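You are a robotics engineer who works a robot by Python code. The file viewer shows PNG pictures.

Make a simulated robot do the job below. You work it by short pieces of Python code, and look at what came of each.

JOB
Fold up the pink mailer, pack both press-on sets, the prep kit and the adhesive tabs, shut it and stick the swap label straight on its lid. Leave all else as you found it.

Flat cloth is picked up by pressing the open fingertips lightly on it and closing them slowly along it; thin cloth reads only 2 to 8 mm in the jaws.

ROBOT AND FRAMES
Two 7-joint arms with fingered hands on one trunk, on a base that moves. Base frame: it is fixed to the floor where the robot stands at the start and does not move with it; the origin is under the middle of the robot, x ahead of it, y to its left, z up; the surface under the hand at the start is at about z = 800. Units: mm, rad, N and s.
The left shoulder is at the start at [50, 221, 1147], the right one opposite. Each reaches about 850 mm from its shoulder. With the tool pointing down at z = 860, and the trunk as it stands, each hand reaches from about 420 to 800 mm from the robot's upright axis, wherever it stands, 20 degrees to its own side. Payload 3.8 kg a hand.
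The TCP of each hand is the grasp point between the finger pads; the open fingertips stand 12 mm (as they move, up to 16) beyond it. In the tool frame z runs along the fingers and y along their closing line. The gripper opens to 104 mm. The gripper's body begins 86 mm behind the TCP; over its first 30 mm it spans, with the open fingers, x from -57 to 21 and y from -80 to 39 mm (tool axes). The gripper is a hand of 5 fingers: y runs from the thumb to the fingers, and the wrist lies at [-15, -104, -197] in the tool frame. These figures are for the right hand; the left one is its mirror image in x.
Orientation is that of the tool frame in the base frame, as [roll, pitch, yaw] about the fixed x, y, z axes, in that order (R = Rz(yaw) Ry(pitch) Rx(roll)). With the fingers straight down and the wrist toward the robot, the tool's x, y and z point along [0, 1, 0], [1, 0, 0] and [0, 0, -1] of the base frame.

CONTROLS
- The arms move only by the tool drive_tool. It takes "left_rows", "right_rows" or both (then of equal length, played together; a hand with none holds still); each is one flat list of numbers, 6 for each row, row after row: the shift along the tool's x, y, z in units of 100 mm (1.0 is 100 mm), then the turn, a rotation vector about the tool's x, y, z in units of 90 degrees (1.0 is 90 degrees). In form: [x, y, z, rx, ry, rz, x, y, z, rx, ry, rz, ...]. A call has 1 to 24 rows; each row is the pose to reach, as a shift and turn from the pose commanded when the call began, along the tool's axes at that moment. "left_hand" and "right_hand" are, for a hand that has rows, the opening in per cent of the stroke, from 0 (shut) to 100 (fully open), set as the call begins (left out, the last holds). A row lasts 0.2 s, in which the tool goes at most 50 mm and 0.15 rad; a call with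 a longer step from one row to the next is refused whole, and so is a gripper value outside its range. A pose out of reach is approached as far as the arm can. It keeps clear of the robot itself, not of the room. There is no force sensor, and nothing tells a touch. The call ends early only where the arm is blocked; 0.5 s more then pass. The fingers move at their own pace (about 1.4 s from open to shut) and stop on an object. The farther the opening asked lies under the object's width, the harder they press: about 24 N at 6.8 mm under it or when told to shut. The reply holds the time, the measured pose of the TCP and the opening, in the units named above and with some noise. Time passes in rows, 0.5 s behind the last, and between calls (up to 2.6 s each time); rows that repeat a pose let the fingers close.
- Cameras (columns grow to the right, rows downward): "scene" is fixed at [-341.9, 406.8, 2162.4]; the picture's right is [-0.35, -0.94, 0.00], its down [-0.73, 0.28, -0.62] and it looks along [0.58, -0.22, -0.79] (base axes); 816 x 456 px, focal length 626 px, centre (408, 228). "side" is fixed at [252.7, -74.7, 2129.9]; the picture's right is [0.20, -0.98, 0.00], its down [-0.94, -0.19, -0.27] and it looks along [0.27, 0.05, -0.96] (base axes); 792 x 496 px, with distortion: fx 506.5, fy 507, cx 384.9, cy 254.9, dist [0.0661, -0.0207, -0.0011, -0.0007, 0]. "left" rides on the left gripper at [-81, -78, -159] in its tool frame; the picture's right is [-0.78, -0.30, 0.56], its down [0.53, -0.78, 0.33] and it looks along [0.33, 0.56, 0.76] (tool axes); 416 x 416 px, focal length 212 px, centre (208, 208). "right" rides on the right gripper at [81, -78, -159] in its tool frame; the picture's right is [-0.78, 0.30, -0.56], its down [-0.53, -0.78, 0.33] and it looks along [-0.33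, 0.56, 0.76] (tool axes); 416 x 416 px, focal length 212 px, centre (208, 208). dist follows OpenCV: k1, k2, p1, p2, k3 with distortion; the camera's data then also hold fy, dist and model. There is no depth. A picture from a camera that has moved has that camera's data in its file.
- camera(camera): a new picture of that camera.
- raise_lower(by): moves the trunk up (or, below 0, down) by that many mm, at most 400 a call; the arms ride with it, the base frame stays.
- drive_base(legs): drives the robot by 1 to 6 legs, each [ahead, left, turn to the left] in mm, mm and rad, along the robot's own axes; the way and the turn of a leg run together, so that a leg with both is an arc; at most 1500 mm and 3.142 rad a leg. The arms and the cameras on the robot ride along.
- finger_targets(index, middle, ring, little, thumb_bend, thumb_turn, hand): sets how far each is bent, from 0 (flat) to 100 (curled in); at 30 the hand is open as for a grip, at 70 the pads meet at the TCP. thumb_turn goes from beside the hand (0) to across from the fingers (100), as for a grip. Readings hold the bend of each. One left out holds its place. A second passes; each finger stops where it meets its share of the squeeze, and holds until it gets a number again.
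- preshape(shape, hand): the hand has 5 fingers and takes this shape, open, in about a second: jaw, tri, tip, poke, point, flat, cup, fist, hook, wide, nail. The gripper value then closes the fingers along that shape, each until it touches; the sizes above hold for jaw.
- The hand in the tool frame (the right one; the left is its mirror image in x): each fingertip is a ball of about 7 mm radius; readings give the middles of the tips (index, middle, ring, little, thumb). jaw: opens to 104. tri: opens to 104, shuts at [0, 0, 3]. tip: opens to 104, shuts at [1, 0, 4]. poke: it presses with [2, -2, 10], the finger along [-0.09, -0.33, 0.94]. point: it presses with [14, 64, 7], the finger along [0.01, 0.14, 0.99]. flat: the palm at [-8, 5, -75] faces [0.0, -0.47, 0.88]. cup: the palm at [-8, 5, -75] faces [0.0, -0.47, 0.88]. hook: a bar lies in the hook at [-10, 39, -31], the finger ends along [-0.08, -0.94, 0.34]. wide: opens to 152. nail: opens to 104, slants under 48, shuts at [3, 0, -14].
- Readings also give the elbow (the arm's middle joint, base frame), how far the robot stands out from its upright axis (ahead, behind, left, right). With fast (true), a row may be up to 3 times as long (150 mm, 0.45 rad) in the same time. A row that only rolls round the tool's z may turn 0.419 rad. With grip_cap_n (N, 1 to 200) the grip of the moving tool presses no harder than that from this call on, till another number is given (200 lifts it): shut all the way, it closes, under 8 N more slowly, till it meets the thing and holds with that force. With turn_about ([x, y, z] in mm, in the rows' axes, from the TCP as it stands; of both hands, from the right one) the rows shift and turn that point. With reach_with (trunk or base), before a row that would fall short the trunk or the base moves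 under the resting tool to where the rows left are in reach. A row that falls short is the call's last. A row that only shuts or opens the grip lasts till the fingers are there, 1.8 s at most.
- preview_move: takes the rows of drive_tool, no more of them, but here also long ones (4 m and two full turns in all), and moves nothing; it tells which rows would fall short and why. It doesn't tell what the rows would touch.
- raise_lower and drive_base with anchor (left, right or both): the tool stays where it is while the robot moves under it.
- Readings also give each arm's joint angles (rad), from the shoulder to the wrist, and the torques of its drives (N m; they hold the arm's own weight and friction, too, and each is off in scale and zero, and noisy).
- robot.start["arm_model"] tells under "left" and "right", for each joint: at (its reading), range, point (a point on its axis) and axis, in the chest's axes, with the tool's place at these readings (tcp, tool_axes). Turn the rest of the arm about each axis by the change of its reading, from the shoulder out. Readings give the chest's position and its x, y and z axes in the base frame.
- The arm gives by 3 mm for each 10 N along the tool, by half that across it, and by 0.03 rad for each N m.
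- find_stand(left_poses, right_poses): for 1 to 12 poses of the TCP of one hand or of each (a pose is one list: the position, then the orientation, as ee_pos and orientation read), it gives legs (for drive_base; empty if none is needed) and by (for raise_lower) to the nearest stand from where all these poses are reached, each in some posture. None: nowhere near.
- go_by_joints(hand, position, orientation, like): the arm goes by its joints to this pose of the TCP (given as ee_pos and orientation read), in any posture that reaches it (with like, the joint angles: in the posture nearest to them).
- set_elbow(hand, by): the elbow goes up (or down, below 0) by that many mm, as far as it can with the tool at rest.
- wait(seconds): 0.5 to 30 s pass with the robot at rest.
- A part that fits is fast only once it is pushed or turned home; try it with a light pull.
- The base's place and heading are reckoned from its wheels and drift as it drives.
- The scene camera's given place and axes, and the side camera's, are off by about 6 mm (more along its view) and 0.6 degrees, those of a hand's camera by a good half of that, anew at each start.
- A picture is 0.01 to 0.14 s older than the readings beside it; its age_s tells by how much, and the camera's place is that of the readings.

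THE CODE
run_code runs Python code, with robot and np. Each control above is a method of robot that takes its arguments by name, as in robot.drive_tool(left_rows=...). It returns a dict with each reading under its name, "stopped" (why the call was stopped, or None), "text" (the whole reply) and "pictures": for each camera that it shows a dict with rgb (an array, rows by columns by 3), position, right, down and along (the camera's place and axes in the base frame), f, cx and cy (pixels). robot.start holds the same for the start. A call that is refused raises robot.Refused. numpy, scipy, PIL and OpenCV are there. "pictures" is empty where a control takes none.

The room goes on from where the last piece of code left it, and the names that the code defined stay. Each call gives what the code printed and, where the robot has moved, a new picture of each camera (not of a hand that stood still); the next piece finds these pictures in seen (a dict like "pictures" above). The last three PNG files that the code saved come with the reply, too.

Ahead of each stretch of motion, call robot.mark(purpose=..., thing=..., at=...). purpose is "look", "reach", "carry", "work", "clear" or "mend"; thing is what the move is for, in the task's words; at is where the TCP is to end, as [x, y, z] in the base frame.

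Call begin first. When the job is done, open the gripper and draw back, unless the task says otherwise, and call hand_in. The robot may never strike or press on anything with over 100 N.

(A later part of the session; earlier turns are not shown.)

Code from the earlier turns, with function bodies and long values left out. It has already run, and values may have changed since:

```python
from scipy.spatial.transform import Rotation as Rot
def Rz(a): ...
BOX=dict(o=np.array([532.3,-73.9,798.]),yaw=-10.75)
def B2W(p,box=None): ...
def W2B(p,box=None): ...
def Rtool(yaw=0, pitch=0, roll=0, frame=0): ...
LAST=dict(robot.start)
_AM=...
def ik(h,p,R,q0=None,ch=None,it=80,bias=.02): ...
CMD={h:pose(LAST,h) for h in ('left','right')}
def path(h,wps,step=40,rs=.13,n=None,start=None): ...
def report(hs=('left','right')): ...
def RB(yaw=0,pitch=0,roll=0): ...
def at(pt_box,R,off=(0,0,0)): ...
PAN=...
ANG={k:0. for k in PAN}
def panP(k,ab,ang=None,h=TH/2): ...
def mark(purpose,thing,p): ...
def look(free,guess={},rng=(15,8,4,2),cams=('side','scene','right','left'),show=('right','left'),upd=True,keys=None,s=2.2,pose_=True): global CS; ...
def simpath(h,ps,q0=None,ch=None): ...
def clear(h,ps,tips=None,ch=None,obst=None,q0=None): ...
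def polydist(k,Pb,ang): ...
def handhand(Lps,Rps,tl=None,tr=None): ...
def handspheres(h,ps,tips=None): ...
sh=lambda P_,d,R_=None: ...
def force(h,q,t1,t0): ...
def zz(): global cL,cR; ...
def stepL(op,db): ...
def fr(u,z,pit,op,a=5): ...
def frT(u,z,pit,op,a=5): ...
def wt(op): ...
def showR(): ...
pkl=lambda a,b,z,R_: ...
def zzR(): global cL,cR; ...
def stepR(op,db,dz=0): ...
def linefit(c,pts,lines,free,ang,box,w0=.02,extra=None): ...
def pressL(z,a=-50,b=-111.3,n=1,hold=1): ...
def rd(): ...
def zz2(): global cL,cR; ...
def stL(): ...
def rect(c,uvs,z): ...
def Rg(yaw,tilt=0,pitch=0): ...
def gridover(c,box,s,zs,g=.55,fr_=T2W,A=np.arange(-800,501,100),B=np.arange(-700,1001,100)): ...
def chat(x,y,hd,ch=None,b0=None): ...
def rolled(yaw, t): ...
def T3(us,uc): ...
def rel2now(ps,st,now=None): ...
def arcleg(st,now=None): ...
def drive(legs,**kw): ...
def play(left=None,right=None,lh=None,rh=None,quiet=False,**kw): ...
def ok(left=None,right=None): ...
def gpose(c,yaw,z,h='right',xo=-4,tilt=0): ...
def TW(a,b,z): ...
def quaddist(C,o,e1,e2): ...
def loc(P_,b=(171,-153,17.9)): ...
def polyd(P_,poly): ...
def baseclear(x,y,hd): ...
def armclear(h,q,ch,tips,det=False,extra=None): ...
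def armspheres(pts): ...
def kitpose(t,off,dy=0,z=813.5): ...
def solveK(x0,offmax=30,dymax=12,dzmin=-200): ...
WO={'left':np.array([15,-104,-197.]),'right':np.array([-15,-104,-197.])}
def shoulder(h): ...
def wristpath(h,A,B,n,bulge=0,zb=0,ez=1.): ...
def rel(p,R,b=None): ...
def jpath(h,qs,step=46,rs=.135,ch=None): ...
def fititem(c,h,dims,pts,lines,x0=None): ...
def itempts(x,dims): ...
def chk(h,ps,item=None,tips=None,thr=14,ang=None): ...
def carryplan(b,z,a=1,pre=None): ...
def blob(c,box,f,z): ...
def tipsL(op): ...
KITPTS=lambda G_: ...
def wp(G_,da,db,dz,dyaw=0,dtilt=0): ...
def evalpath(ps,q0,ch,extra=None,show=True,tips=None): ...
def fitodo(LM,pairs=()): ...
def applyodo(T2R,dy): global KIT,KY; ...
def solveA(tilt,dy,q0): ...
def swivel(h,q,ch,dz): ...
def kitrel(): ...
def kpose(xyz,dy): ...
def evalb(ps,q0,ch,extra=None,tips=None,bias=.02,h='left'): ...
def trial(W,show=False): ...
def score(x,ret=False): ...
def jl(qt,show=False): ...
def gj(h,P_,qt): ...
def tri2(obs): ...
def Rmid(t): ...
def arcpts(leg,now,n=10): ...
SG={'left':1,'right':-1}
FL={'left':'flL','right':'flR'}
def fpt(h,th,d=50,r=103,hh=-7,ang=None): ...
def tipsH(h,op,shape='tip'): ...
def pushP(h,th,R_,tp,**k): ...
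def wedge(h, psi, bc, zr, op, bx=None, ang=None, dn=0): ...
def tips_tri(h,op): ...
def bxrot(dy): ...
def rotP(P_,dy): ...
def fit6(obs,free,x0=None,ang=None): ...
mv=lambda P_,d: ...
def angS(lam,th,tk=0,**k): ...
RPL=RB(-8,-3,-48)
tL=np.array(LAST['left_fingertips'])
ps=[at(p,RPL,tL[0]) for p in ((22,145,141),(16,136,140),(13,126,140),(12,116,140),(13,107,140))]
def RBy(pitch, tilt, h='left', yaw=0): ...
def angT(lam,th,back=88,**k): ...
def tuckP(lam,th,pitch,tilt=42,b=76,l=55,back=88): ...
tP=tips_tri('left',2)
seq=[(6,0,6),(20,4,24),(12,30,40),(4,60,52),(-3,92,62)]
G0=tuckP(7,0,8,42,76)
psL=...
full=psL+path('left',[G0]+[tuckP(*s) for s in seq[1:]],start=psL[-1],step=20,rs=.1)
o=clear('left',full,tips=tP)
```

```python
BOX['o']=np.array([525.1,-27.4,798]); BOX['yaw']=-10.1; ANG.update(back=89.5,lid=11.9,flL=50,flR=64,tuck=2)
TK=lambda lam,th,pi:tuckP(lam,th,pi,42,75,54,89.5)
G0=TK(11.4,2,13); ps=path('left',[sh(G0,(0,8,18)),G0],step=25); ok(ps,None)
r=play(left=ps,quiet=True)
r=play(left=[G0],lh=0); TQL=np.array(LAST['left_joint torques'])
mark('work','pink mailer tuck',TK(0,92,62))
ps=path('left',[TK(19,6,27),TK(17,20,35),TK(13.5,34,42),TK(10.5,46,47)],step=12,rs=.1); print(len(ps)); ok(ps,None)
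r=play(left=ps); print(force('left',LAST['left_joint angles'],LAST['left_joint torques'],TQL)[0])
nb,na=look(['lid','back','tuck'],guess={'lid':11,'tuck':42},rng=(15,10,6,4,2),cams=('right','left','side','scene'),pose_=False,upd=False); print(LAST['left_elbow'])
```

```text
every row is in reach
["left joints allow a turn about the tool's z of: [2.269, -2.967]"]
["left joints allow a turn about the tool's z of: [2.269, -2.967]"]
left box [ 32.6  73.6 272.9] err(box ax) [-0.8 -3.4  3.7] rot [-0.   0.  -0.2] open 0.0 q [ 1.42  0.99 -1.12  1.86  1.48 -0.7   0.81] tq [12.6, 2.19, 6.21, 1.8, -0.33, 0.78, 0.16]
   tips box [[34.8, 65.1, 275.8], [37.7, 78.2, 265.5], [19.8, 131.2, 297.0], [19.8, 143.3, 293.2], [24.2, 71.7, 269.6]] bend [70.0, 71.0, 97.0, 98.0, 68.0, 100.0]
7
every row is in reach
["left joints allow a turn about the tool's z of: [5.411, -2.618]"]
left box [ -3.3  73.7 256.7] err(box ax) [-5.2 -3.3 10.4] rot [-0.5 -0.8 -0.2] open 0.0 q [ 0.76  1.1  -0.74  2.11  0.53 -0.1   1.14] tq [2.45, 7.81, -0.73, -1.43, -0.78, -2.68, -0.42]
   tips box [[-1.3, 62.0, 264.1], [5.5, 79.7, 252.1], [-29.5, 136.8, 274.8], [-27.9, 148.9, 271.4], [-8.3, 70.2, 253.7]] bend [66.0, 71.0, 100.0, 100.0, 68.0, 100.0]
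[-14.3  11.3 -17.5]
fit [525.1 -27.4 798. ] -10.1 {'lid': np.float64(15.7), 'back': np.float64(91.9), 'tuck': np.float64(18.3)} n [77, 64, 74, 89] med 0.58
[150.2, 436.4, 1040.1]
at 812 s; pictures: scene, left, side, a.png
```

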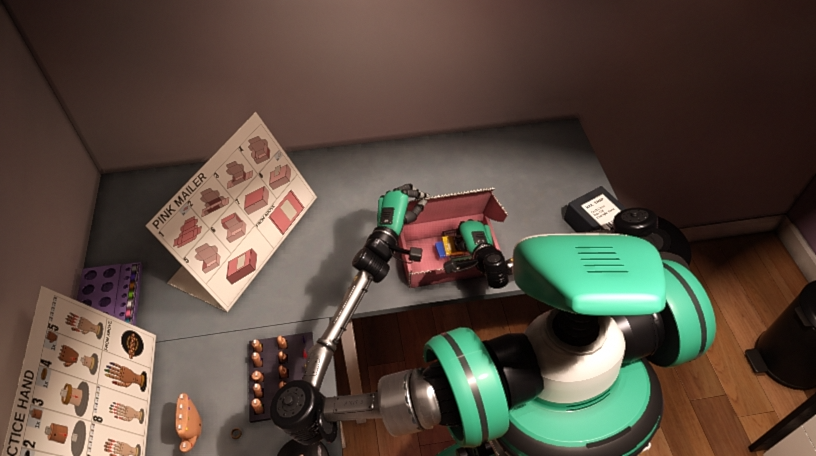

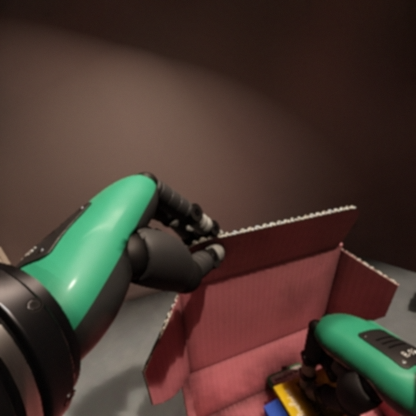

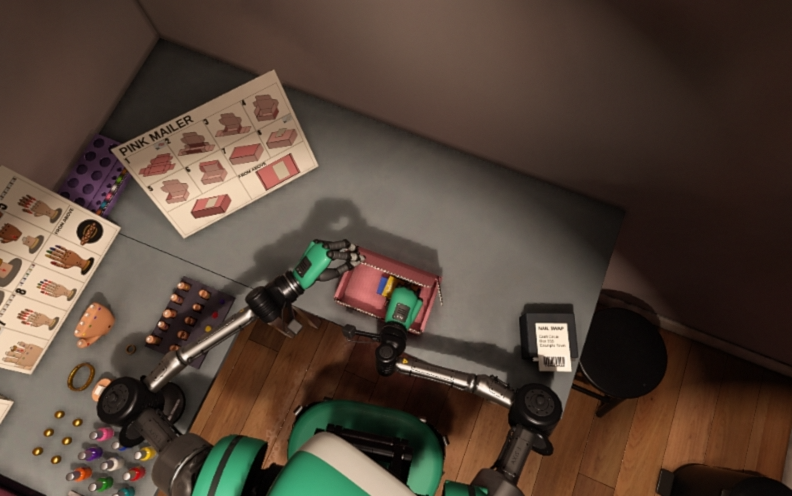

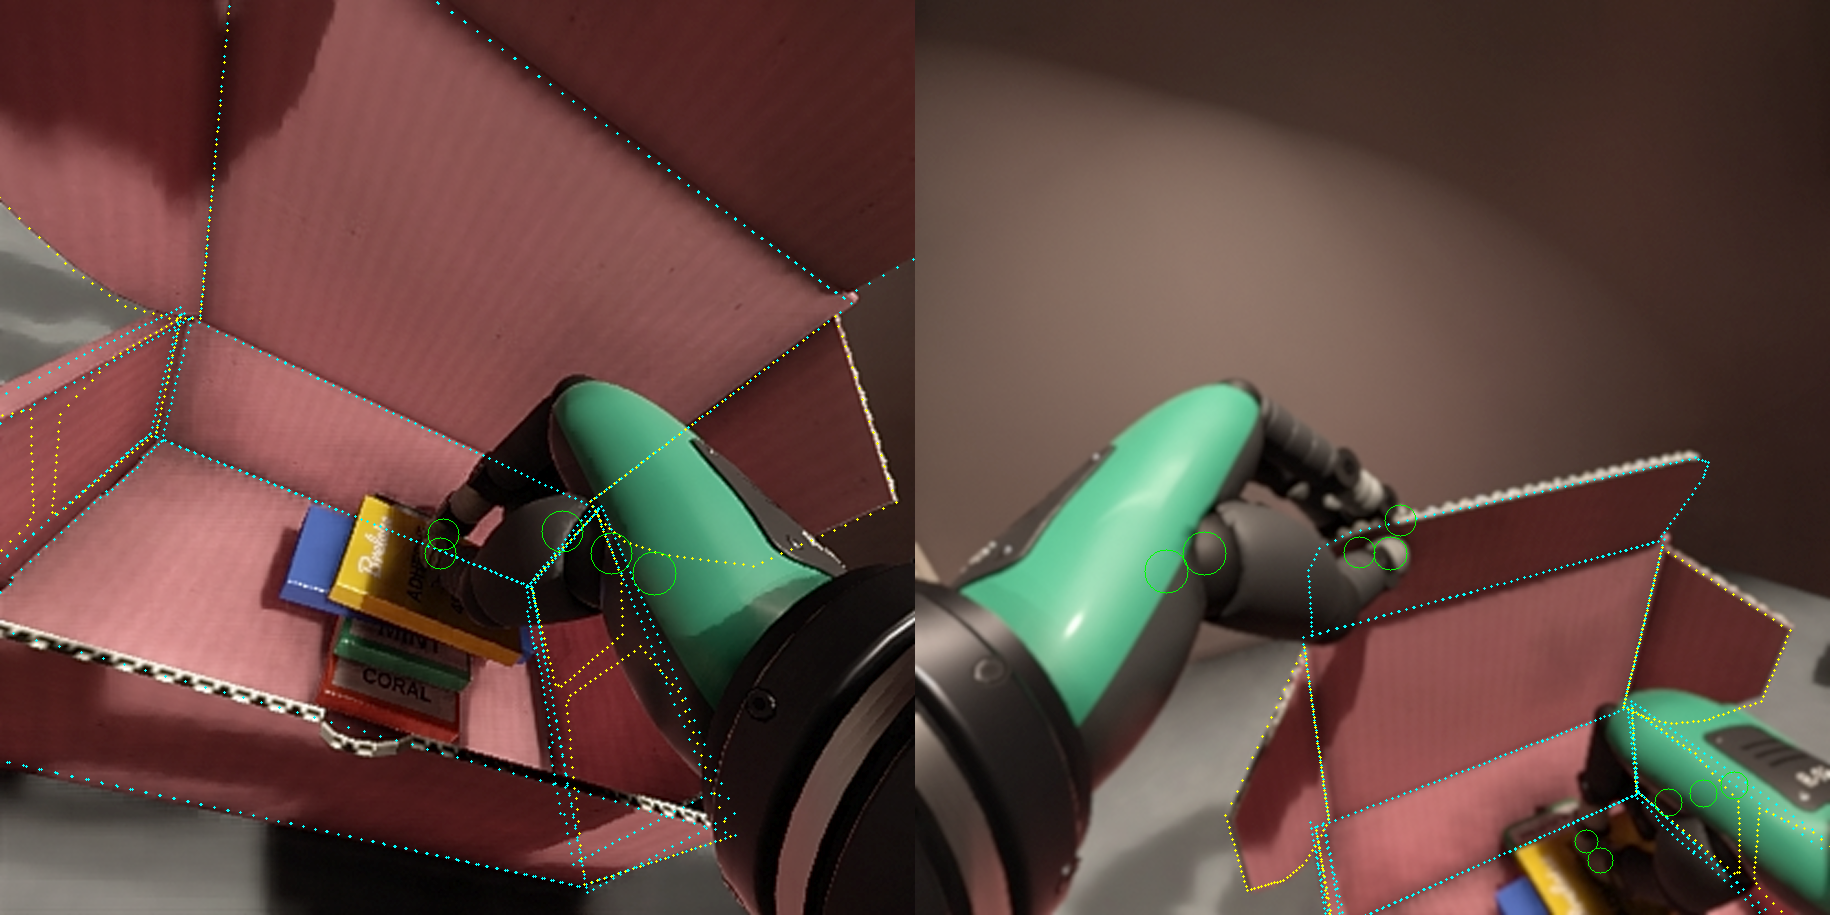

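```python
ps=path('left',[TK(7,60,51),TK(3.5,74,55)],step=6,rs=.1); print(len(ps)); ok(ps,None)
r=play(left=ps); report(['right'])
nb,na=look(['lid','back','tuck'],guess={'lid':10,'tuck':52},rng=(20,15,10,6,4,2),cams=('right','left','side','scene'),pose_=False,upd=False); print(LAST['left_elbow'])
```

```text
4
every row is in reach
["left joints allow a turn about the tool's z of: [5.061, -2.793]"]
left box [  7.7  76.8 237.7] err(box ax) [-3.8 -0.2  7.7] rot [-0.4 -0.9 -0.3] open 0.0 q [ 0.58  0.98 -0.63  2.03  0.4   0.04  1.04] tq [3.68, 6.5, -0.21, 1.81, -0.45, -1.7, 0.08]
   tips box [[7.1, 64.7, 245.4], [19.1, 79.4, 240.7], [-20.8, 140.0, 251.9], [-18.7, 152.1, 248.8], [2.4, 72.6, 233.9]] bend [66.0, 69.0, 100.0, 100.0, 69.0, 100.0]
right box [  5.9 -25.4  61.7] err(box ax) [-2.6  0.2  6.1] rot [ 0.4 -0.4 -0. ] open 0.0 q [ 1.27  0.53 -1.65  1.99 -0.05 -1.55  1.88] tq [7.62, 0.69, 4.49, 1.25, 0.71, -0.05, -0.28]
   tips box [[13.9, -24.2, 60.3], [-23.8, -43.2, 109.2], [-28.1, -59.3, 111.5], [-32.5, -72.9, 113.9], [4.4, -24.3, 58.0]] bend [67.0, 100.0, 100.0, 100.0, 72.0, 100.0]
fit [525.1 -27.4 798. ] -10.1 {'lid': np.float64(15.3), 'back': np.float64(84.5), 'tuck': np.float64(56.4)} n [103, 71, 103, 104] med 0.52
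[143.6, 414.1, 995.0]
at 813 s; pictures: scene, left, side, a.png
```

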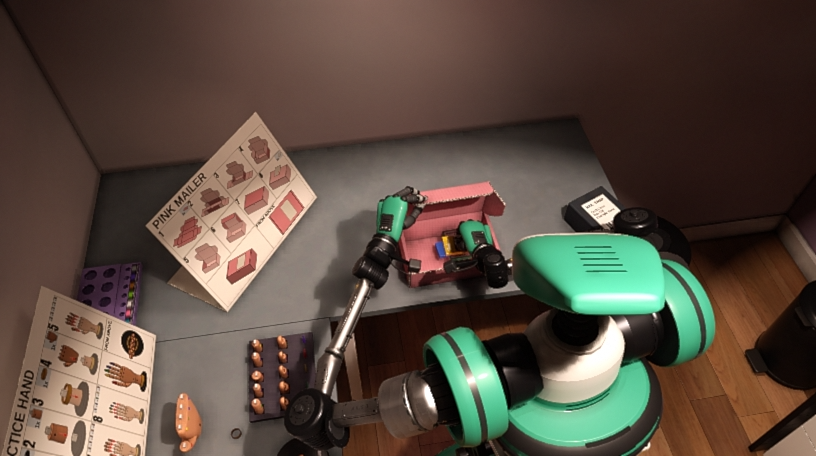

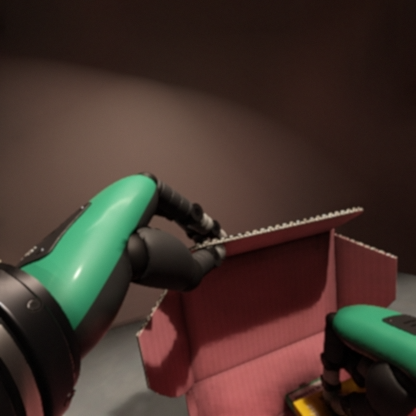

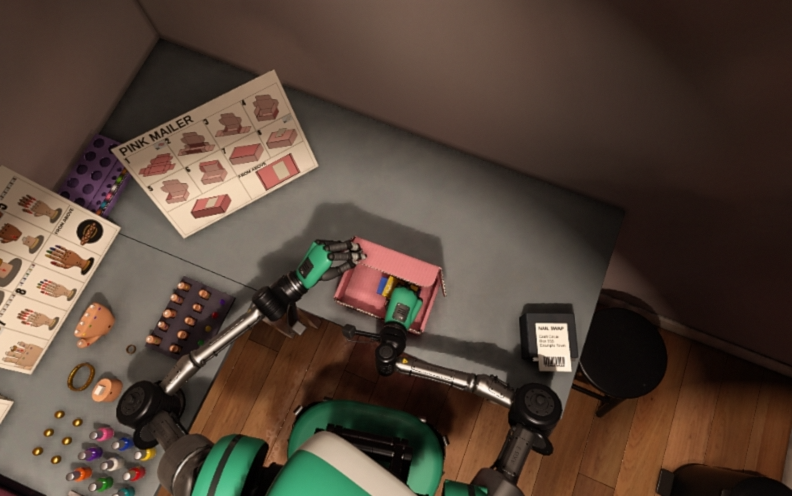

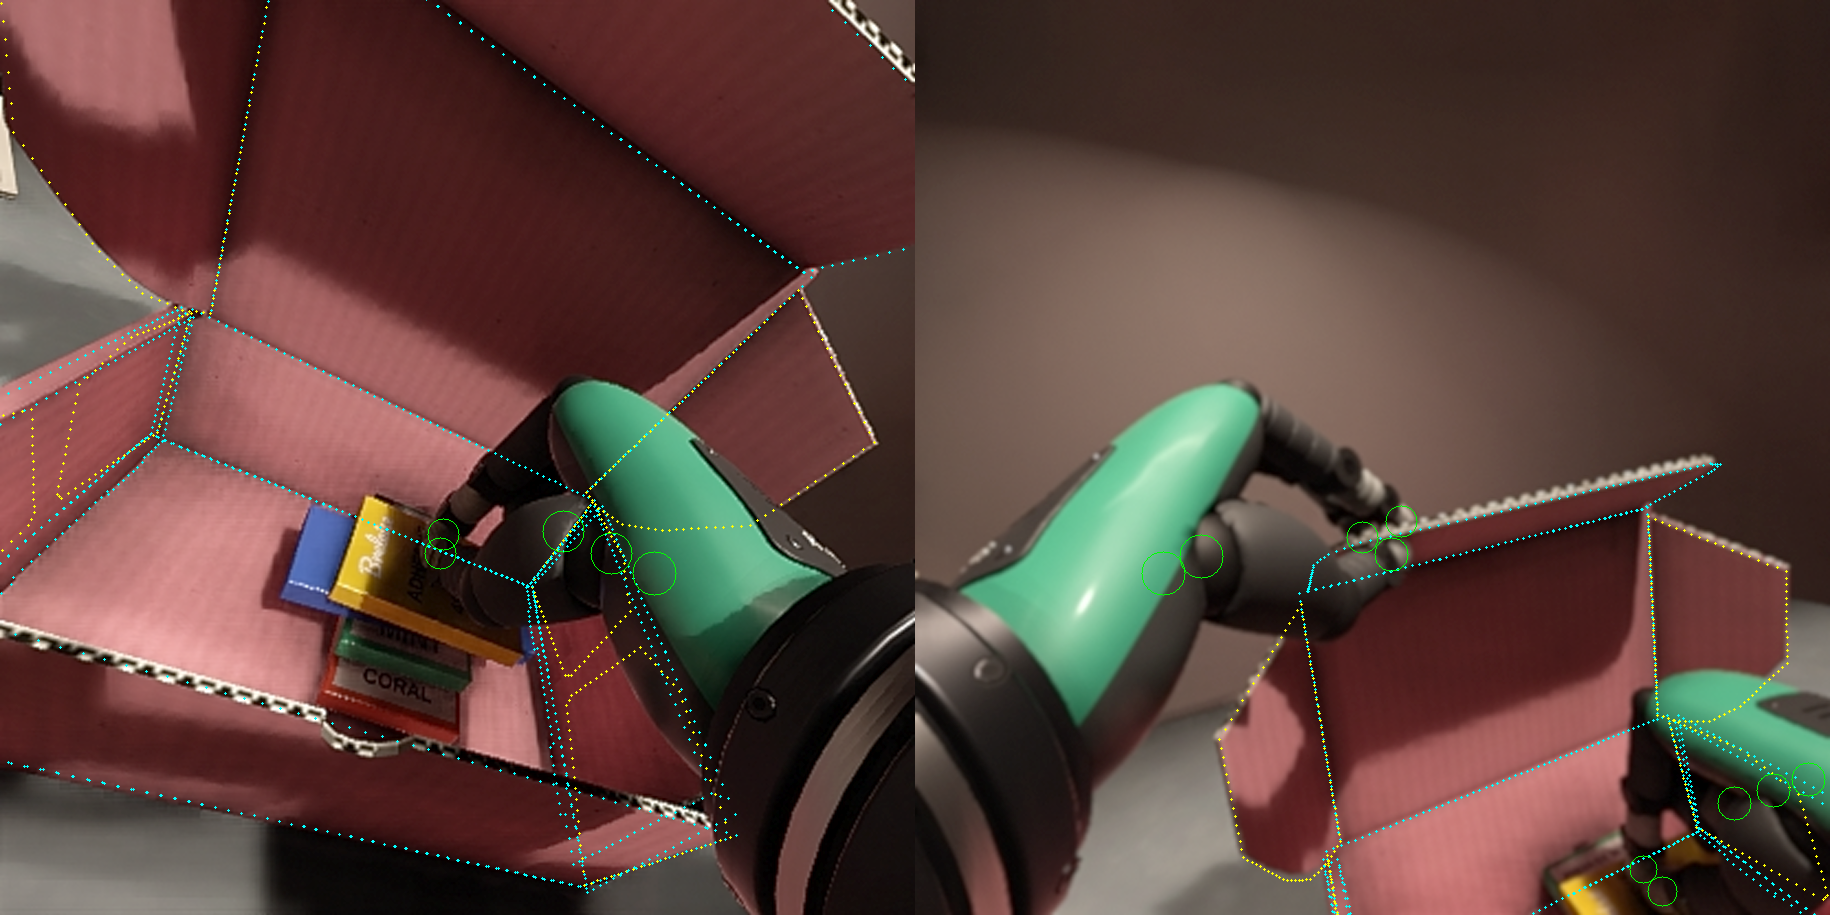

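```python
TK2=lambda lam,th,pi:sh(tuckP(lam,th,pi,42,75,60,83.5),(3,0,-6))
ps=path('left',[TK2(6,70,60),TK2(3,82,65),TK2(0,94,70)],step=7,rs=.1); print(len(ps),[W2B(p[0]).round(0).tolist() for p in ps],handhand(ps,[CMD['right']])); o=clear('left',ps); ok(ps,None)
r=play(left=ps)
nb,na=look(['lid','back','tuck'],guess={'lid':7,'back':83.5,'tuck':90},rng=(15,10,6,4,2),cams=('right','left','side','scene'),pose_=False,upd=False); print(LAST['left_elbow'])
```

```text
5 [[10.0, 77.0, 226.0], [13.0, 77.0, 221.0], [16.0, 77.0, 216.0], [20.0, 77.0, 212.0], [23.0, 77.0, 207.0]] 49
left n 5 ikerr 0.0 q [ 0.48  0.78 -0.58  1.83  0.26  0.34  0.86] elbow [140. 379. 946.] min elbow z 946 {}
every row is in reach
["left joints allow a turn about the tool's z of: [4.538, -1.745]"]
left box [ 20.2  73.9 217.8] err(box ax) [-3.3 -3.1 10.3] rot [-0.3 -1.5 -0.3] open 0.0 q [ 0.48  0.78 -0.58  1.84  0.26  0.36  0.85] tq [3.91, 7.9, -0.19, -0.4, -0.54, -2.47, 0.13]
   tips box [[22.6, 68.0, 222.3], [33.9, 76.8, 223.3], [-11.2, 137.0, 224.0], [-8.3, 149.1, 221.6], [19.2, 72.6, 209.2]] bend [67.0, 66.0, 100.0, 100.0, 69.0, 100.0]
fit [525.1 -27.4 798. ] -10.1 {'lid': np.float64(8.7), 'back': np.float64(84.1), 'tuck': np.float64(93.2)} n [123, 47, 112, 87] med 0.6
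[138.7, 377.5, 947.3]
at 814 s; pictures: scene, left, side, a.png
```

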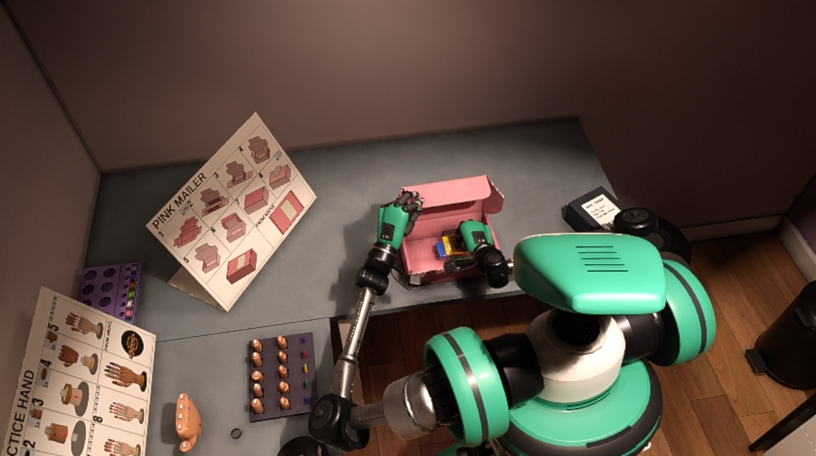

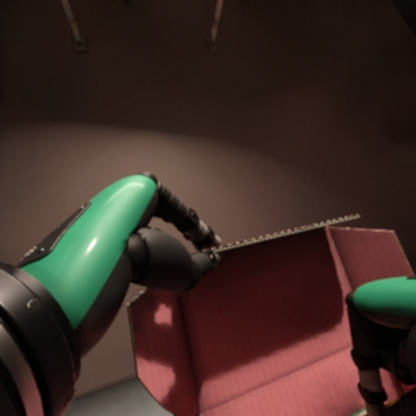

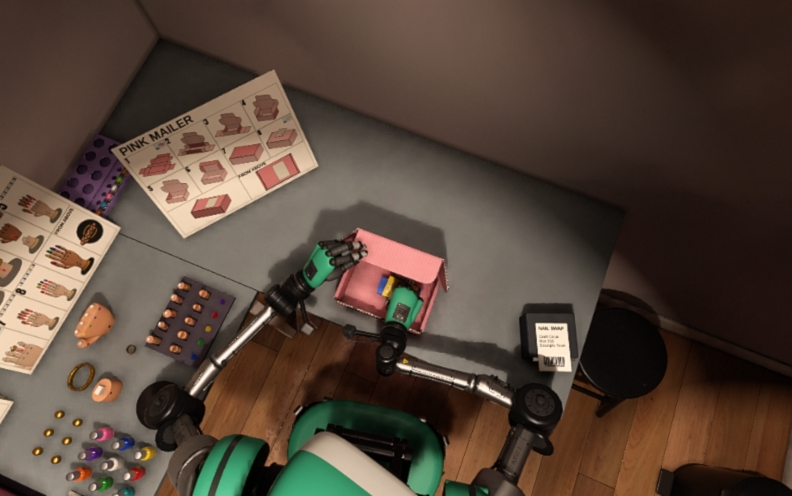

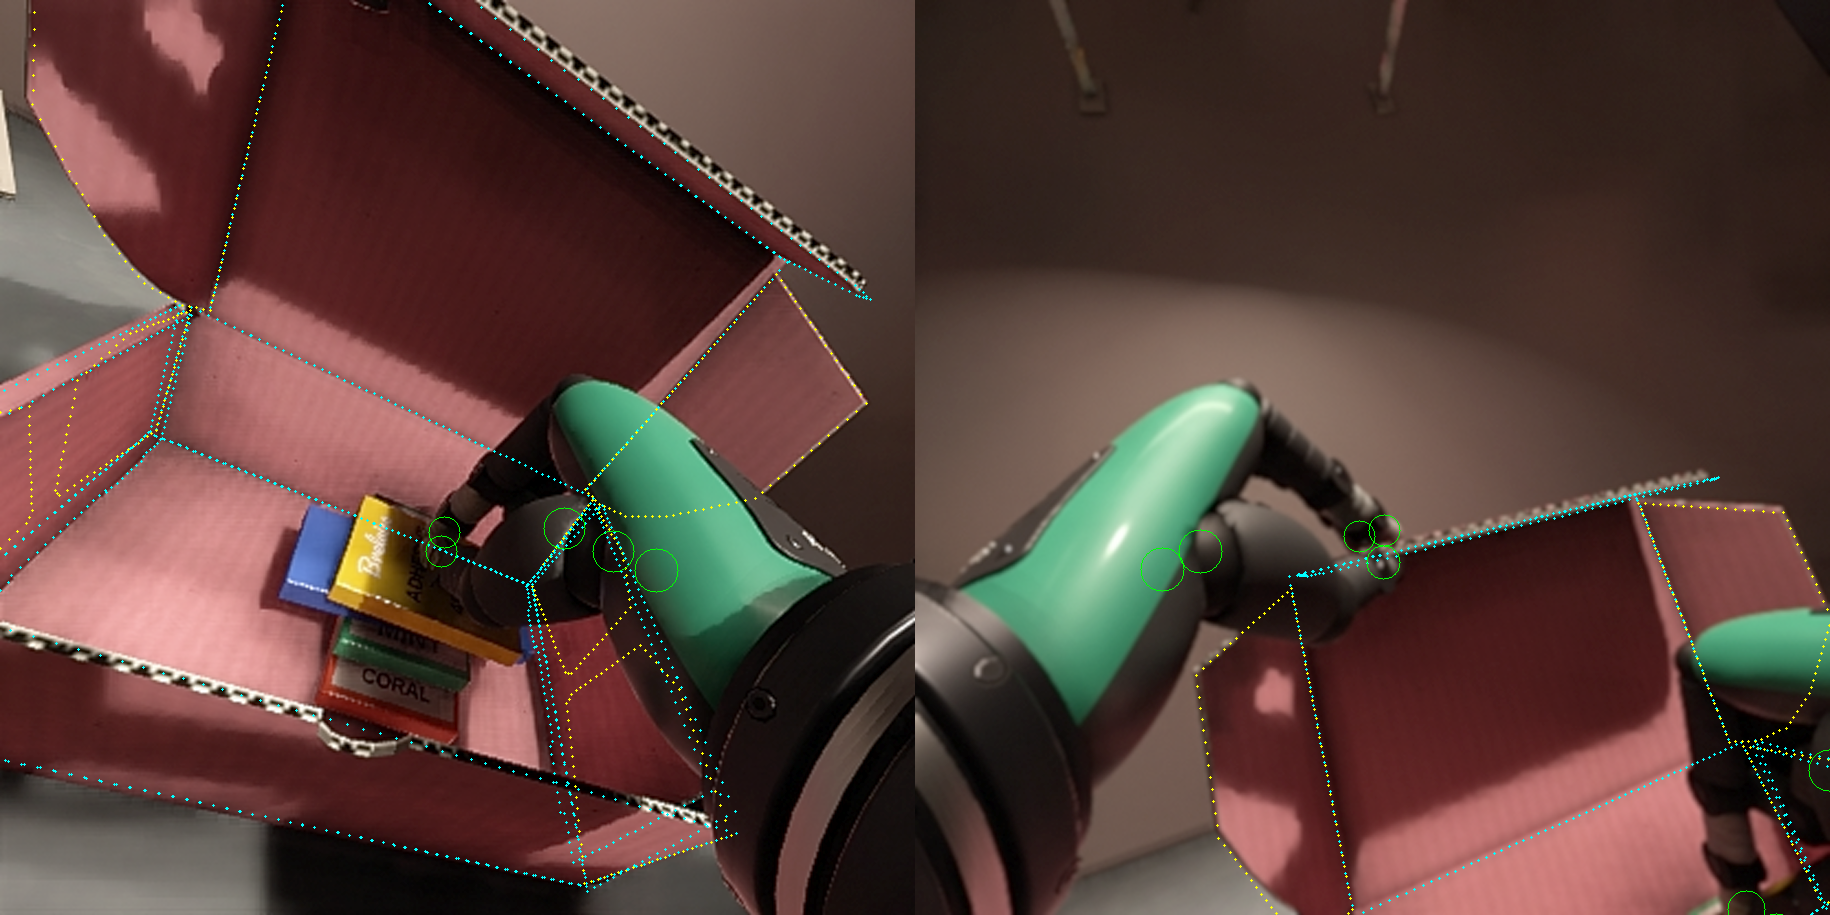

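```python
TQL1=np.array(LAST['left_joint torques']); QL1=np.array(LAST['left_joint angles'])
def angC(lam,fl=95,tk=52,back=89): return {**ANG,'back':back,'lid':lam+90-back,'tuck':tk,'flL':fl,'flR':fl}
def tipsG(h,op,shape):
    if shape=='tri': return tips_tri(h,op)
    L=op/2+7.5; s=SG[h]; return np.array([[0,L,4],[9*s,-4,-47],[25.5*s,-6.7,-56],[36*s,-8.6,-62],[0,-L,3.]])
def corner(h,lam,var,psi,shape,fl=95,d=44,u=104,l=22,bt=86,tk=52,back=89,lift=0,out=0):
    a_=angC(lam,fl,tk,back); s=SG[h]
    F=B2W(panP(FL[h],[(146.8+u,s*(107.5+d))],a_,h=-7)[0]+[0,s*out,0]); T=B2W(panP('tuck',[(290.7+l,s*bt)],a_,h=-7-lift)[0])
    th,fi=(F,T) if var==1 else (T,F); D=np.linalg.norm(fi-th); y=(fi-th)/D
    z=Rz(BOX['yaw'])@[0,-s,0]; z=z-y*(z@y); z/=np.linalg.norm(z); z=Rot.from_rotvec(y*np.radians(psi*s)).apply(z); R_=np.c_[np.cross(y,z),y,z]
    return ((th+fi)/2-R_@[0,0,3.5],R_),D-15
def cclear(h,P_,tips,a_):
    C,r_=handspheres(h,P_,tips); keep=np.ones(len(C),bool); keep[[18,38]]=False
    if tips[1][2]>0: keep[23]=False
    Cb=W2B(C[keep]); d={k:(polydist(k,Cb,a_)-r_[keep]) for k in PAN}; d['table']=Cb[:,2]-r_[keep]; k=min(d,key=lambda k:d[k].min()); return round(d[k].min()),k,int(np.flatnonzero(keep)[d[k].argmin()])
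for h in ('left','right'):
  for var in (1,2):
    for psi in (-50,-25,0,25,50):
        out=[]; q=np.array([1.2,.9,-1.1,1.8,1.2,-.7,.8]) 
        for lam in (10,35,60):
            P_,op=corner(h,lam,var,psi,'tip'); q,e,er,pts=ik(h,*P_,q0=q,bias=.01); rg=_AM[h]['rg']; mg=np.minimum(q-rg[:,0],rg[:,1]-q).min()
            out.append((cclear(h,P_,tipsG(h,op,'tip'),angC(lam)),round(e),round(mg,2),W2B(P_[0]+P_[1]@WO[h]).round(0).tolist(),round(pts[3][2])))
        print(h,var,psi,round(op),*out,sep=' | ')
```

```text
left | 1 | -50 | 57 | ((-8, 'lid', 43), 58, np.float64(0.1), [162.0, 245.0, 96.0], 1031) | ((-8, 'lid', 43), 50, np.float64(0.07), [144.0, 245.0, 130.0], 1045) | ((-8, 'lid', 43), 54, np.float64(0.02), [114.0, 245.0, 154.0], 1061)
left | 1 | -25 | 57 | ((-2, 'flL', 43), 34, np.float64(0.1), [106.0, 300.0, 136.0], 1030) | ((-2, 'flL', 43), 25, np.float64(0.05), [77.0, 300.0, 143.0], 1030) | ((-2, 'flL', 43), 48, np.float64(0.02), [48.0, 300.0, 137.0], 1037)
left | 1 | 0 | 57 | ((4, 'tuck', 19), 0, np.float64(0.28), [30.0, 323.0, 170.0], 991) | ((4, 'tuck', 19), 0, np.float64(0.19), [-7.0, 323.0, 142.0], 949) | ((4, 'tuck', 19), 0, np.float64(0.09), [-28.0, 323.0, 101.0], 937)
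left | 1 | 25 | 57 | ((2, 'tuck', 19), 0, np.float64(0.73), [-53.0, 311.0, 193.0], 920) | ((2, 'tuck', 19), 0, np.float64(0.52), [-92.0, 311.0, 127.0], 887) | ((-18, 'table', 16), 0, np.float64(0.26), [-99.0, 311.0, 52.0], 882)
left | 1 | 50 | 57 | ((-1, 'tuck', 19), 0, np.float64(0.72), [-128.0, 267.0, 200.0], 1084) | ((-1, 'tuck', 19), 0, np.float64(0.79), [-162.0, 267.0, 102.0], 1032) | ((-60, 'table', 16), 0, np.float64(0.6), [-152.0, 267.0, -1.0], 966)
left | 2 | -50 | 57 | ((0, 'tuck', 39), 0, np.float64(0.02), [-87.0, 172.0, 383.0], 1010) | ((0, 'tuck', 39), 0, np.float64(0.24), [-203.0, 172.0, 285.0], 866) | ((0, 'tuck', 39), 0, np.float64(0.25), [-266.0, 172.0, 148.0], 863)
left | 2 | -25 | 57 | ((4, 'tuck', 39), 0, np.float64(0.49), [-19.0, 226.0, 382.0], 1113) | ((4, 'tuck', 39), 0, np.float64(0.49), [-141.0, 226.0, 313.0], 1088) | ((4, 'tuck', 39), 0, np.float64(0.33), [-222.0, 226.0, 199.0], 1030)
left | 2 | 0 | 57 | ((6, 'tuck', 39), 0, np.float64(0.19), [62.0, 250.0, 365.0], 1133) | ((6, 'tuck', 39), 0, np.float64(0.68), [-59.0, 250.0, 332.0], 1099) | ((6, 'tuck', 39), 0, np.float64(0.52), [-156.0, 250.0, 251.0], 1080)
left | 2 | 25 | 57 | ((6, 'tuck', 39), 14, np.float64(0.02), [143.0, 238.0, 333.0], 1144) | ((6, 'tuck', 39), 0, np.float64(0.31), [27.0, 238.0, 338.0], 1118) | ((6, 'tuck', 39), 0, np.float64(0.78), [-80.0, 238.0, 292.0], 1087)
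left | 2 | 50 | 57 | ((4, 'tuck', 39), 22, np.float64(0.02), [207.0, 193.0, 295.0], 1152) | ((4, 'tuck', 39), 140, np.float64(0.02), [101.0, 193.0, 329.0], 1148) | ((4, 'tuck', 39), 123, np.float64(0.02), [-10.0, 193.0, 316.0], 1154)
right | 1 | -50 | 57 | ((-8, 'lid', 43), 19, np.float64(0.02), [162.0, -245.0, 96.0], 1050) | ((-8, 'lid', 43), 31, np.float64(0.02), [144.0, -245.0, 130.0], 1019) | ((-8, 'lid', 43), 0, np.float64(0.05), [114.0, -245.0, 154.0], 982)
right | 1 | -25 | 57 | ((-2, 'flR', 43), 0, np.float64(0.34), [106.0, -300.0, 136.0], 941) | ((-2, 'flR', 43), 0, np.float64(0.29), [77.0, -300.0, 143.0], 922) | ((-2, 'flR', 43), 0, np.float64(0.31), [48.0, -300.0, 137.0], 916)
right | 1 | 0 | 57 | ((4, 'tuck', 19), 0, np.float64(0.69), [30.0, -323.0, 170.0], 896) | ((4, 'tuck', 19), 0, np.float64(0.61), [-7.0, -323.0, 142.0], 876) | ((4, 'tuck', 19), 0, np.float64(0.49), [-28.0, -323.0, 101.0], 870)
right | 1 | 25 | 57 | ((2, 'tuck', 19), 0, np.float64(0.6), [-53.0, -311.0, 193.0], 1080) | ((2, 'tuck', 19), 0, np.float64(0.59), [-92.0, -311.0, 127.0], 1047) | ((-18, 'table', 16), 0, np.float64(0.77), [-99.0, -311.0, 52.0], 1005)
right | 1 | 50 | 57 | ((-1, 'tuck', 19), 0, np.float64(0.33), [-128.0, -267.0, 200.0], 948) | ((-1, 'tuck', 19), 0, np.float64(0.44), [-162.0, -267.0, 102.0], 867) | ((-60, 'table', 16), 0, np.float64(0.63), [-152.0, -267.0, -1.0], 862)
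right | 2 | -50 | 57 | ((0, 'tuck', 39), 34, np.float64(0.02), [-87.0, -172.0, 383.0], 918) | ((0, 'tuck', 39), 0, np.float64(0.08), [-203.0, -172.0, 285.0], 861) | ((0, 'tuck', 39), 0, np.float64(0.16), [-266.0, -172.0, 148.0], 899)
right | 2 | -25 | 57 | ((4, 'tuck', 39), 4, np.float64(0.02), [-19.0, -226.0, 382.0], 1066) | ((4, 'tuck', 39), 0, np.float64(0.19), [-141.0, -226.0, 313.0], 879) | ((4, 'tuck', 39), 0, np.float64(0.07), [-222.0, -226.0, 199.0], 863)
right | 2 | 0 | 57 | ((6, 'tuck', 39), 0, np.float64(0.49), [62.0, -250.0, 365.0], 1108) | ((6, 'tuck', 39), 0, np.float64(0.41), [-59.0, -250.0, 332.0], 1100) | ((6, 'tuck', 39), 0, np.float64(0.17), [-156.0, -250.0, 251.0], 1027)
right | 2 | 25 | 57 | ((6, 'tuck', 39), 0, np.float64(0.14), [143.0, -238.0, 333.0], 1113) | ((6, 'tuck', 39), 0, np.float64(0.58), [27.0, -238.0, 338.0], 1108) | ((6, 'tuck', 39), 0, np.float64(0.41), [-80.0, -238.0, 292.0], 1089)
right | 2 | 50 | 57 | ((4, 'tuck', 39), 41, np.float64(0.02), [207.0, -193.0, 295.0], 1127) | ((4, 'tuck', 39), 0, np.float64(0.24), [101.0, -193.0, 329.0], 1124) | ((4, 'tuck', 39), 0, np.float64(0.61), [-10.0, -193.0, 316.0], 1115)
at 814 s; pictures: none, as the robot has not moved
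```

```python
Pq=lambda lam,th,pi,bk:tuckP(lam,th,pi,42,75,59,bk)
ps=path('left',[sh(Pq(3,82,66,84.5),(0,0,-3)),Pq(7,66,60,86),Pq(9.5,52,55,87.5)],step=12,rs=.1); print(len(ps)); ok(ps,None)
mark('clear','pink mailer tuck',ps[-1])
r=play(left=ps)
back=(CMD['left'][0]-CMD['left'][1][:,2]*12,CMD['left'][1])
r=play(left=[CMD['left'],back],lh=60)
nb,na=look(['lid','back','tuck','flL','flR'],guess={'lid':12,'back':87,'tuck':50},rng=(15,10,6,4,2),cams=('right','left','side','scene'),pose_=True,upd=False); print(LAST['left_elbow'])
```

```text
4
every row is in reach
["left joints allow a turn about the tool's z of: [5.061, -2.793]"]
left box [ -0.9  72.4 246.5] err(box ax) [-0.8 -4.6  1.8] rot [ 0.1 -0.5 -0. ] open 0.0 q [ 0.56  1.   -0.6   2.08  0.42 -0.    1.04] tq [8.66, 7.87, 5.24, 3.69, -0.15, 0.23, 0.26]
   tips box [[1.9, 66.4, 249.6], [10.6, 76.4, 245.4], [-29.6, 135.2, 261.5], [-27.6, 147.4, 258.5], [-4.7, 69.6, 240.2]] bend [67.0, 70.0, 100.0, 100.0, 68.0, 100.0]
["left joints allow a turn about the tool's z of: [5.236, -2.793]"]
left box [ -8.2  83.2 251.9] err(box ax) [-0.9 -1.8  2. ] rot [ 0.1 -0.4  0.1] open 61.8 q [ 0.53  1.04 -0.56  2.11  0.44  0.    1.05] tq [10.14, 5.95, 5.32, 4.52, -0.11, 0.87, 0.34]
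   tips box [[11.7, 73.5, 286.0], [21.3, 87.2, 278.3], [-31.9, 138.8, 259.7], [-30.6, 152.4, 257.9], [-28.3, 80.9, 218.0]] bend [46.0, 46.0, 95.0, 96.0, 46.0, 99.0]
fit [524.2 -27.1 798. ] -9.71 {'lid': np.float64(10.3), 'back': np.float64(84.6), 'tuck': np.float64(47.4), 'flL': np.float64(49.2), 'flR': np.float64(63.7)} n [105, 79, 101, 91] med 0.45
[131.3, 428.1, 1005.0]
at 818 s; pictures: scene, left, side, a.png
```

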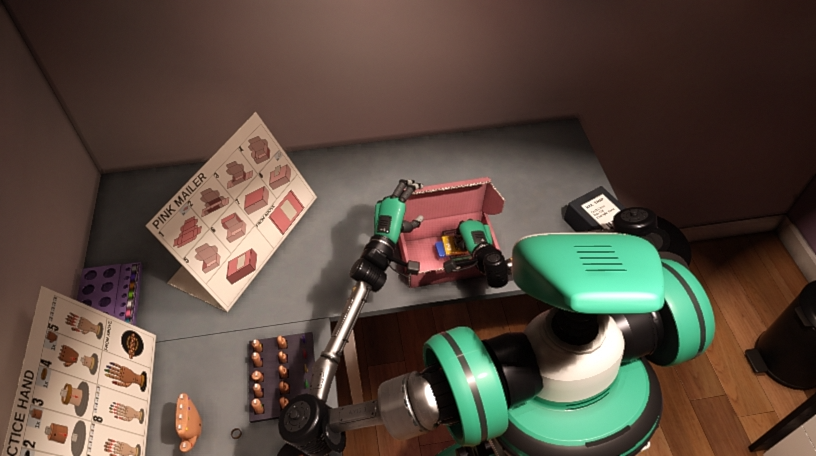

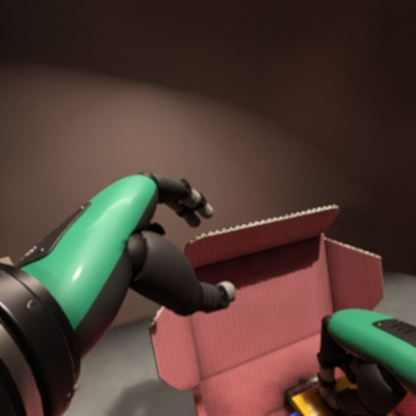

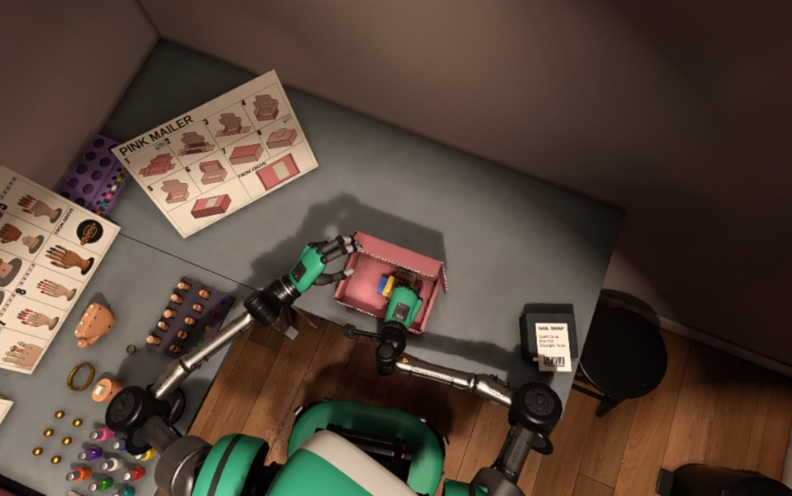

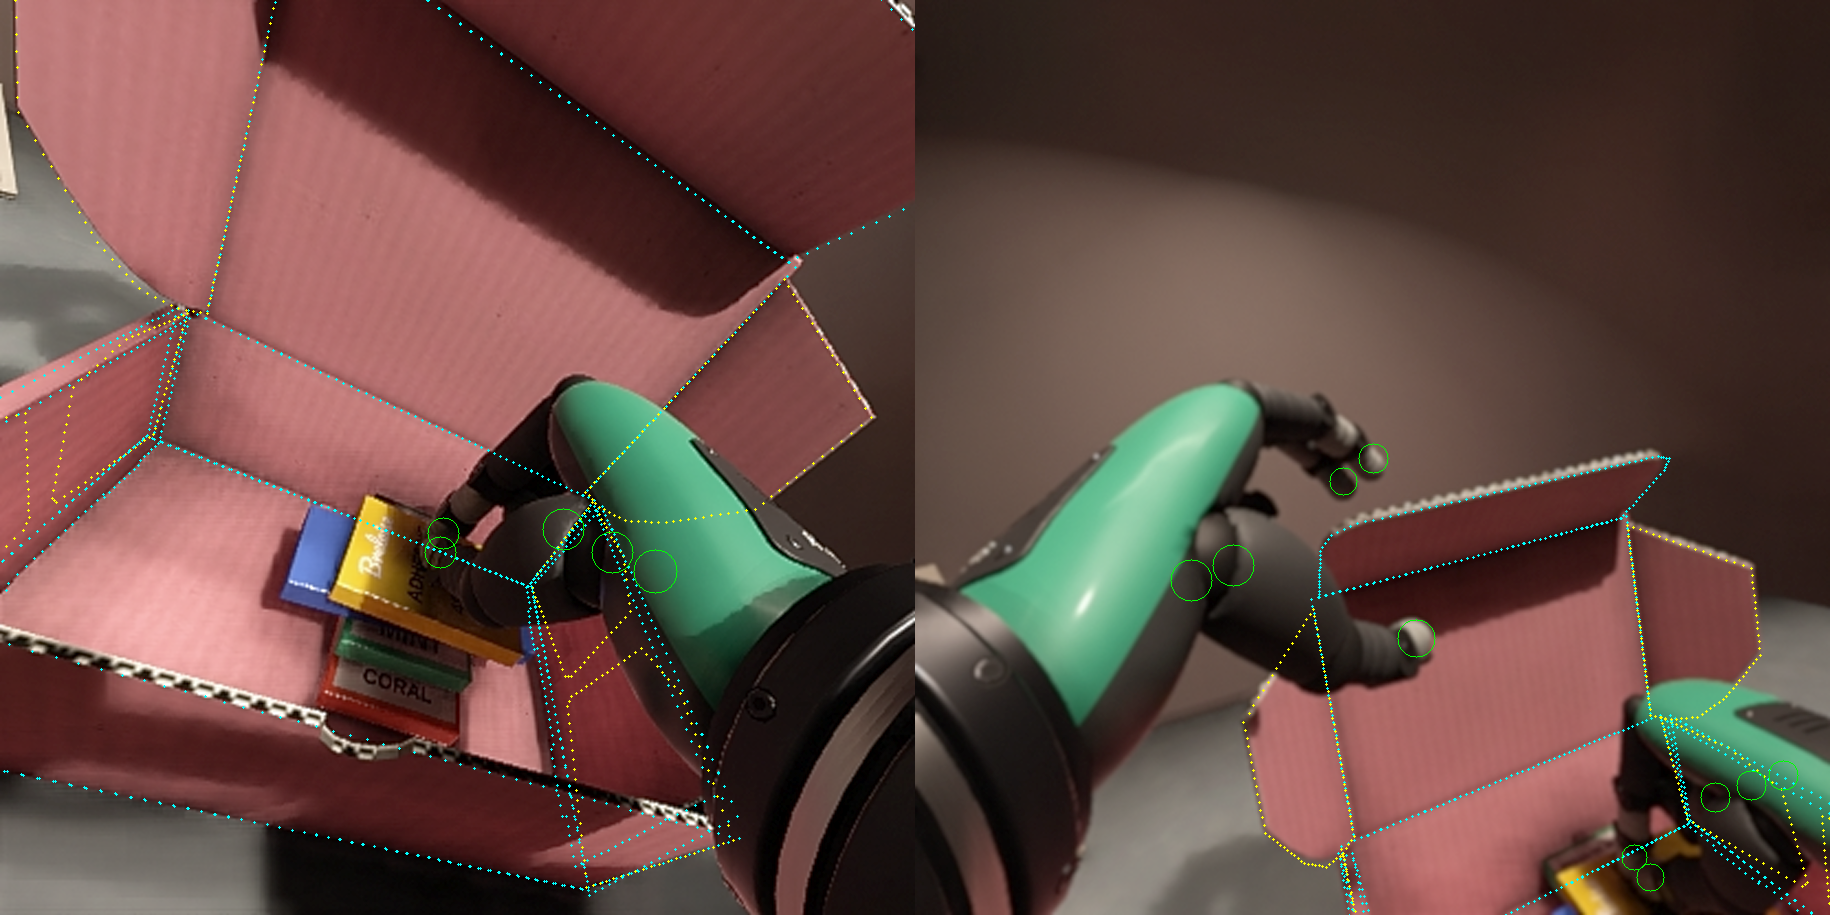

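```python
BOX['o']=np.array([524.7,-27.2,798]); BOX['yaw']=-9.9; ANG.update(back=84.6,lid=10.3,tuck=47.4,flL=49.2,flR=63.7)
RPL=RB(-8,-3,-50); RPR=RB(8,-3,50); tL=tips_tri('left',57); tRr=tipsG('right',57,'tip')
DL,DR,UU=50,37,108
SL=at(fpt('left',36,DL+2,UU),RPL,tL[0]); SR=at(fpt('right',46,DR+1,UU),RPR,tRr[0])
wl=[at([-35,150,245],RBy(35,46)),sh(SL,(-8,35,12)),SL]
wr=[(CMD['right'][0]+[0,0,22],CMD['right'][1],12),at([-25,-55,115],RB(0,18,15)),at([-40,-150,160],RB(6,2,40)),sh(SR,(-10,-32,2)),SR]
psR=path('right',wr,step=42); psL=path('left',wl,step=42,n=len(psR)); print(len(psL),len(psR))
chk('left',psL,tips=tL,thr=10); print('R'); chk('right',psR,tips=tRr,thr=12); print([handhand([a],[b],tL,tRr) for a,b in zip(psL,psR)])
o=clear('left',psL,tips=tL); o=clear('right',psR,tips=tRr); print(max(x[0][3] for x in o)); ok(psL,psR)
```

```text
10 10
0 [-16. 106. 248.] {'tuck': (10.0, 23)} 
R
3 [-27. -70. 122.] {'flR': (8.7, 8)} 
4 [-31. -92. 133.] {'flR': (7.6, 4)} 
5 [ -34. -114.  143.] {'flR': (8.7, 21)} 
6 [ -38. -137.  154.] {'flR': (8.3, 19)} 
7 [ -29. -158.  166.] {'flR': (8.7, 18)} 
9 [  15. -149.  183.] {'flR': (10.0, 18)} 
[99, 104, 144, 197, 251, 275, 298, 320, 341, 278]
left n 10 ikerr 0.0 q [ 1.99  0.98 -2.12  1.44 -0.31  0.75  2.88] elbow [ 225.  415. 1181.] min elbow z 1052 {}
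right n 10 ikerr 0.0 q [ 1.35  1.31 -1.31  2.03  1.61 -0.53  0.94] elbow [ 149. -531. 1117.] min elbow z 1033 {('table', 'hand'): (40, 0, 38)}
2.369493798767889
every row is in reach
at 818 s; pictures: scene, side
```

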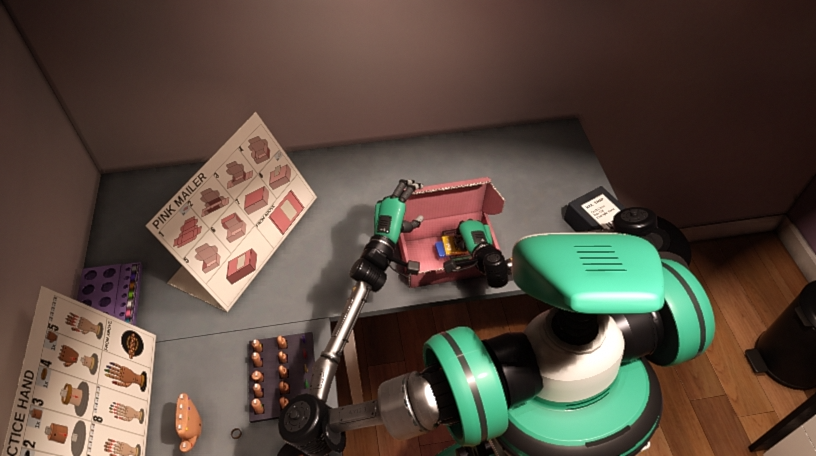

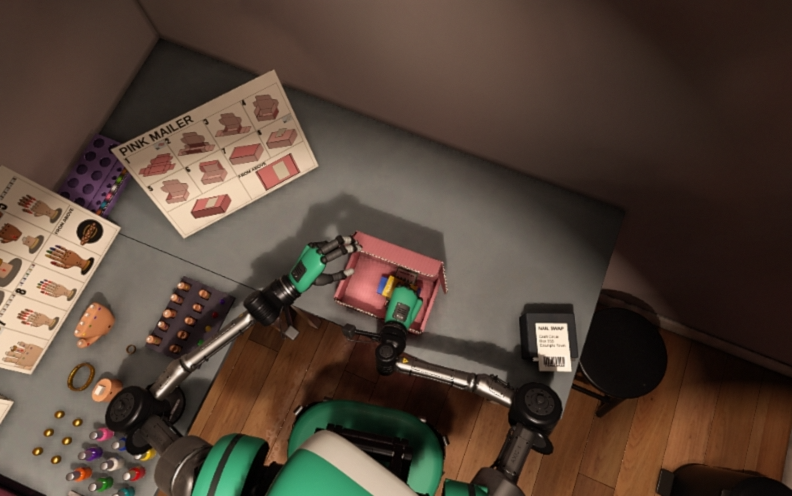

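```python
for v1,v2_ in ((at([-35,120,255],RBy(35,28)),at([-10,185,225],RBy(10,38))),(at([-35,120,255],RBy(35,34)),at([-10,185,225],RBy(8,42))),(at([-30,110,270],RBy(30,35)),at([-10,185,225],RBy(8,42)))):
    wl=[v1,v2_,sh(SL,(-4,22,6)),SL]; psL=path('left',wl,step=42,n=11); o=simpath('left',psL); print(len(psL),[x[0][4:].round(2).tolist() for x in o]); chk('left',psL,tips=tL,thr=10)
wr=[(CMD['right'][0]+[0,0,22],CMD['right'][1],12),at([-36,-52,115],RB(0,16,15)),at([-52,-150,158],RB(6,0,42)),sh(SR,(-14,-34,2)),SR]
psR=path('right',wr,step=42,n=11); chk('right',psR,tips=tRr,thr=12); o=clear('right',psR,tips=tRr); print(max(x[0][3] for x in o))
```

```text
11 [[0.49, -0.13, 1.1], [0.56, -0.27, 1.12], [0.68, -0.41, 1.11], [0.89, -0.48, 1.01], [1.21, -0.51, 0.79], [1.47, -0.6, 0.61], [1.64, -0.72, 0.49], [1.77, -0.83, 0.37], [1.89, -0.94, 0.26], [1.97, -1.06, 0.16], [1.96, -1.07, 0.17]]
0 [-15.  95. 251.] {'tuck': (8.6, 23)} 
11 [[0.5, -0.1, 1.11], [0.61, -0.19, 1.15], [0.79, -0.28, 1.1], [1.11, -0.33, 0.89], [1.44, -0.41, 0.65], [1.65, -0.52, 0.5], [1.78, -0.64, 0.43], [1.88, -0.77, 0.36], [1.99, -0.88, 0.23], [2.06, -1.01, 0.13], [2.05, -1.02, 0.14]]
0 [-15.  95. 251.] {'tuck': (8.6, 23)} 
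11 [[0.52, -0.1, 1.12], [0.65, -0.19, 1.14], [0.86, -0.29, 1.08], [1.06, -0.42, 0.98], [1.37, -0.46, 0.76], [1.62, -0.53, 0.57], [1.79, -0.64, 0.45], [1.91, -0.75, 0.34], [2.03, -0.86, 0.22], [2.1, -0.99, 0.11], [2.09, -0.99, 0.12]]
10 [  15. -149.  183.] {'flR': (10.0, 18)} 
right n 11 ikerr 0.0 q [ 1.33  1.31 -1.29  2.03  1.61 -0.53  0.94] elbow [ 149. -531. 1115.] min elbow z 1033 {('table', 'hand'): (40, 0, 38)}
2.3897096248991523
at 818 s; pictures: none, as the robot has not moved
```

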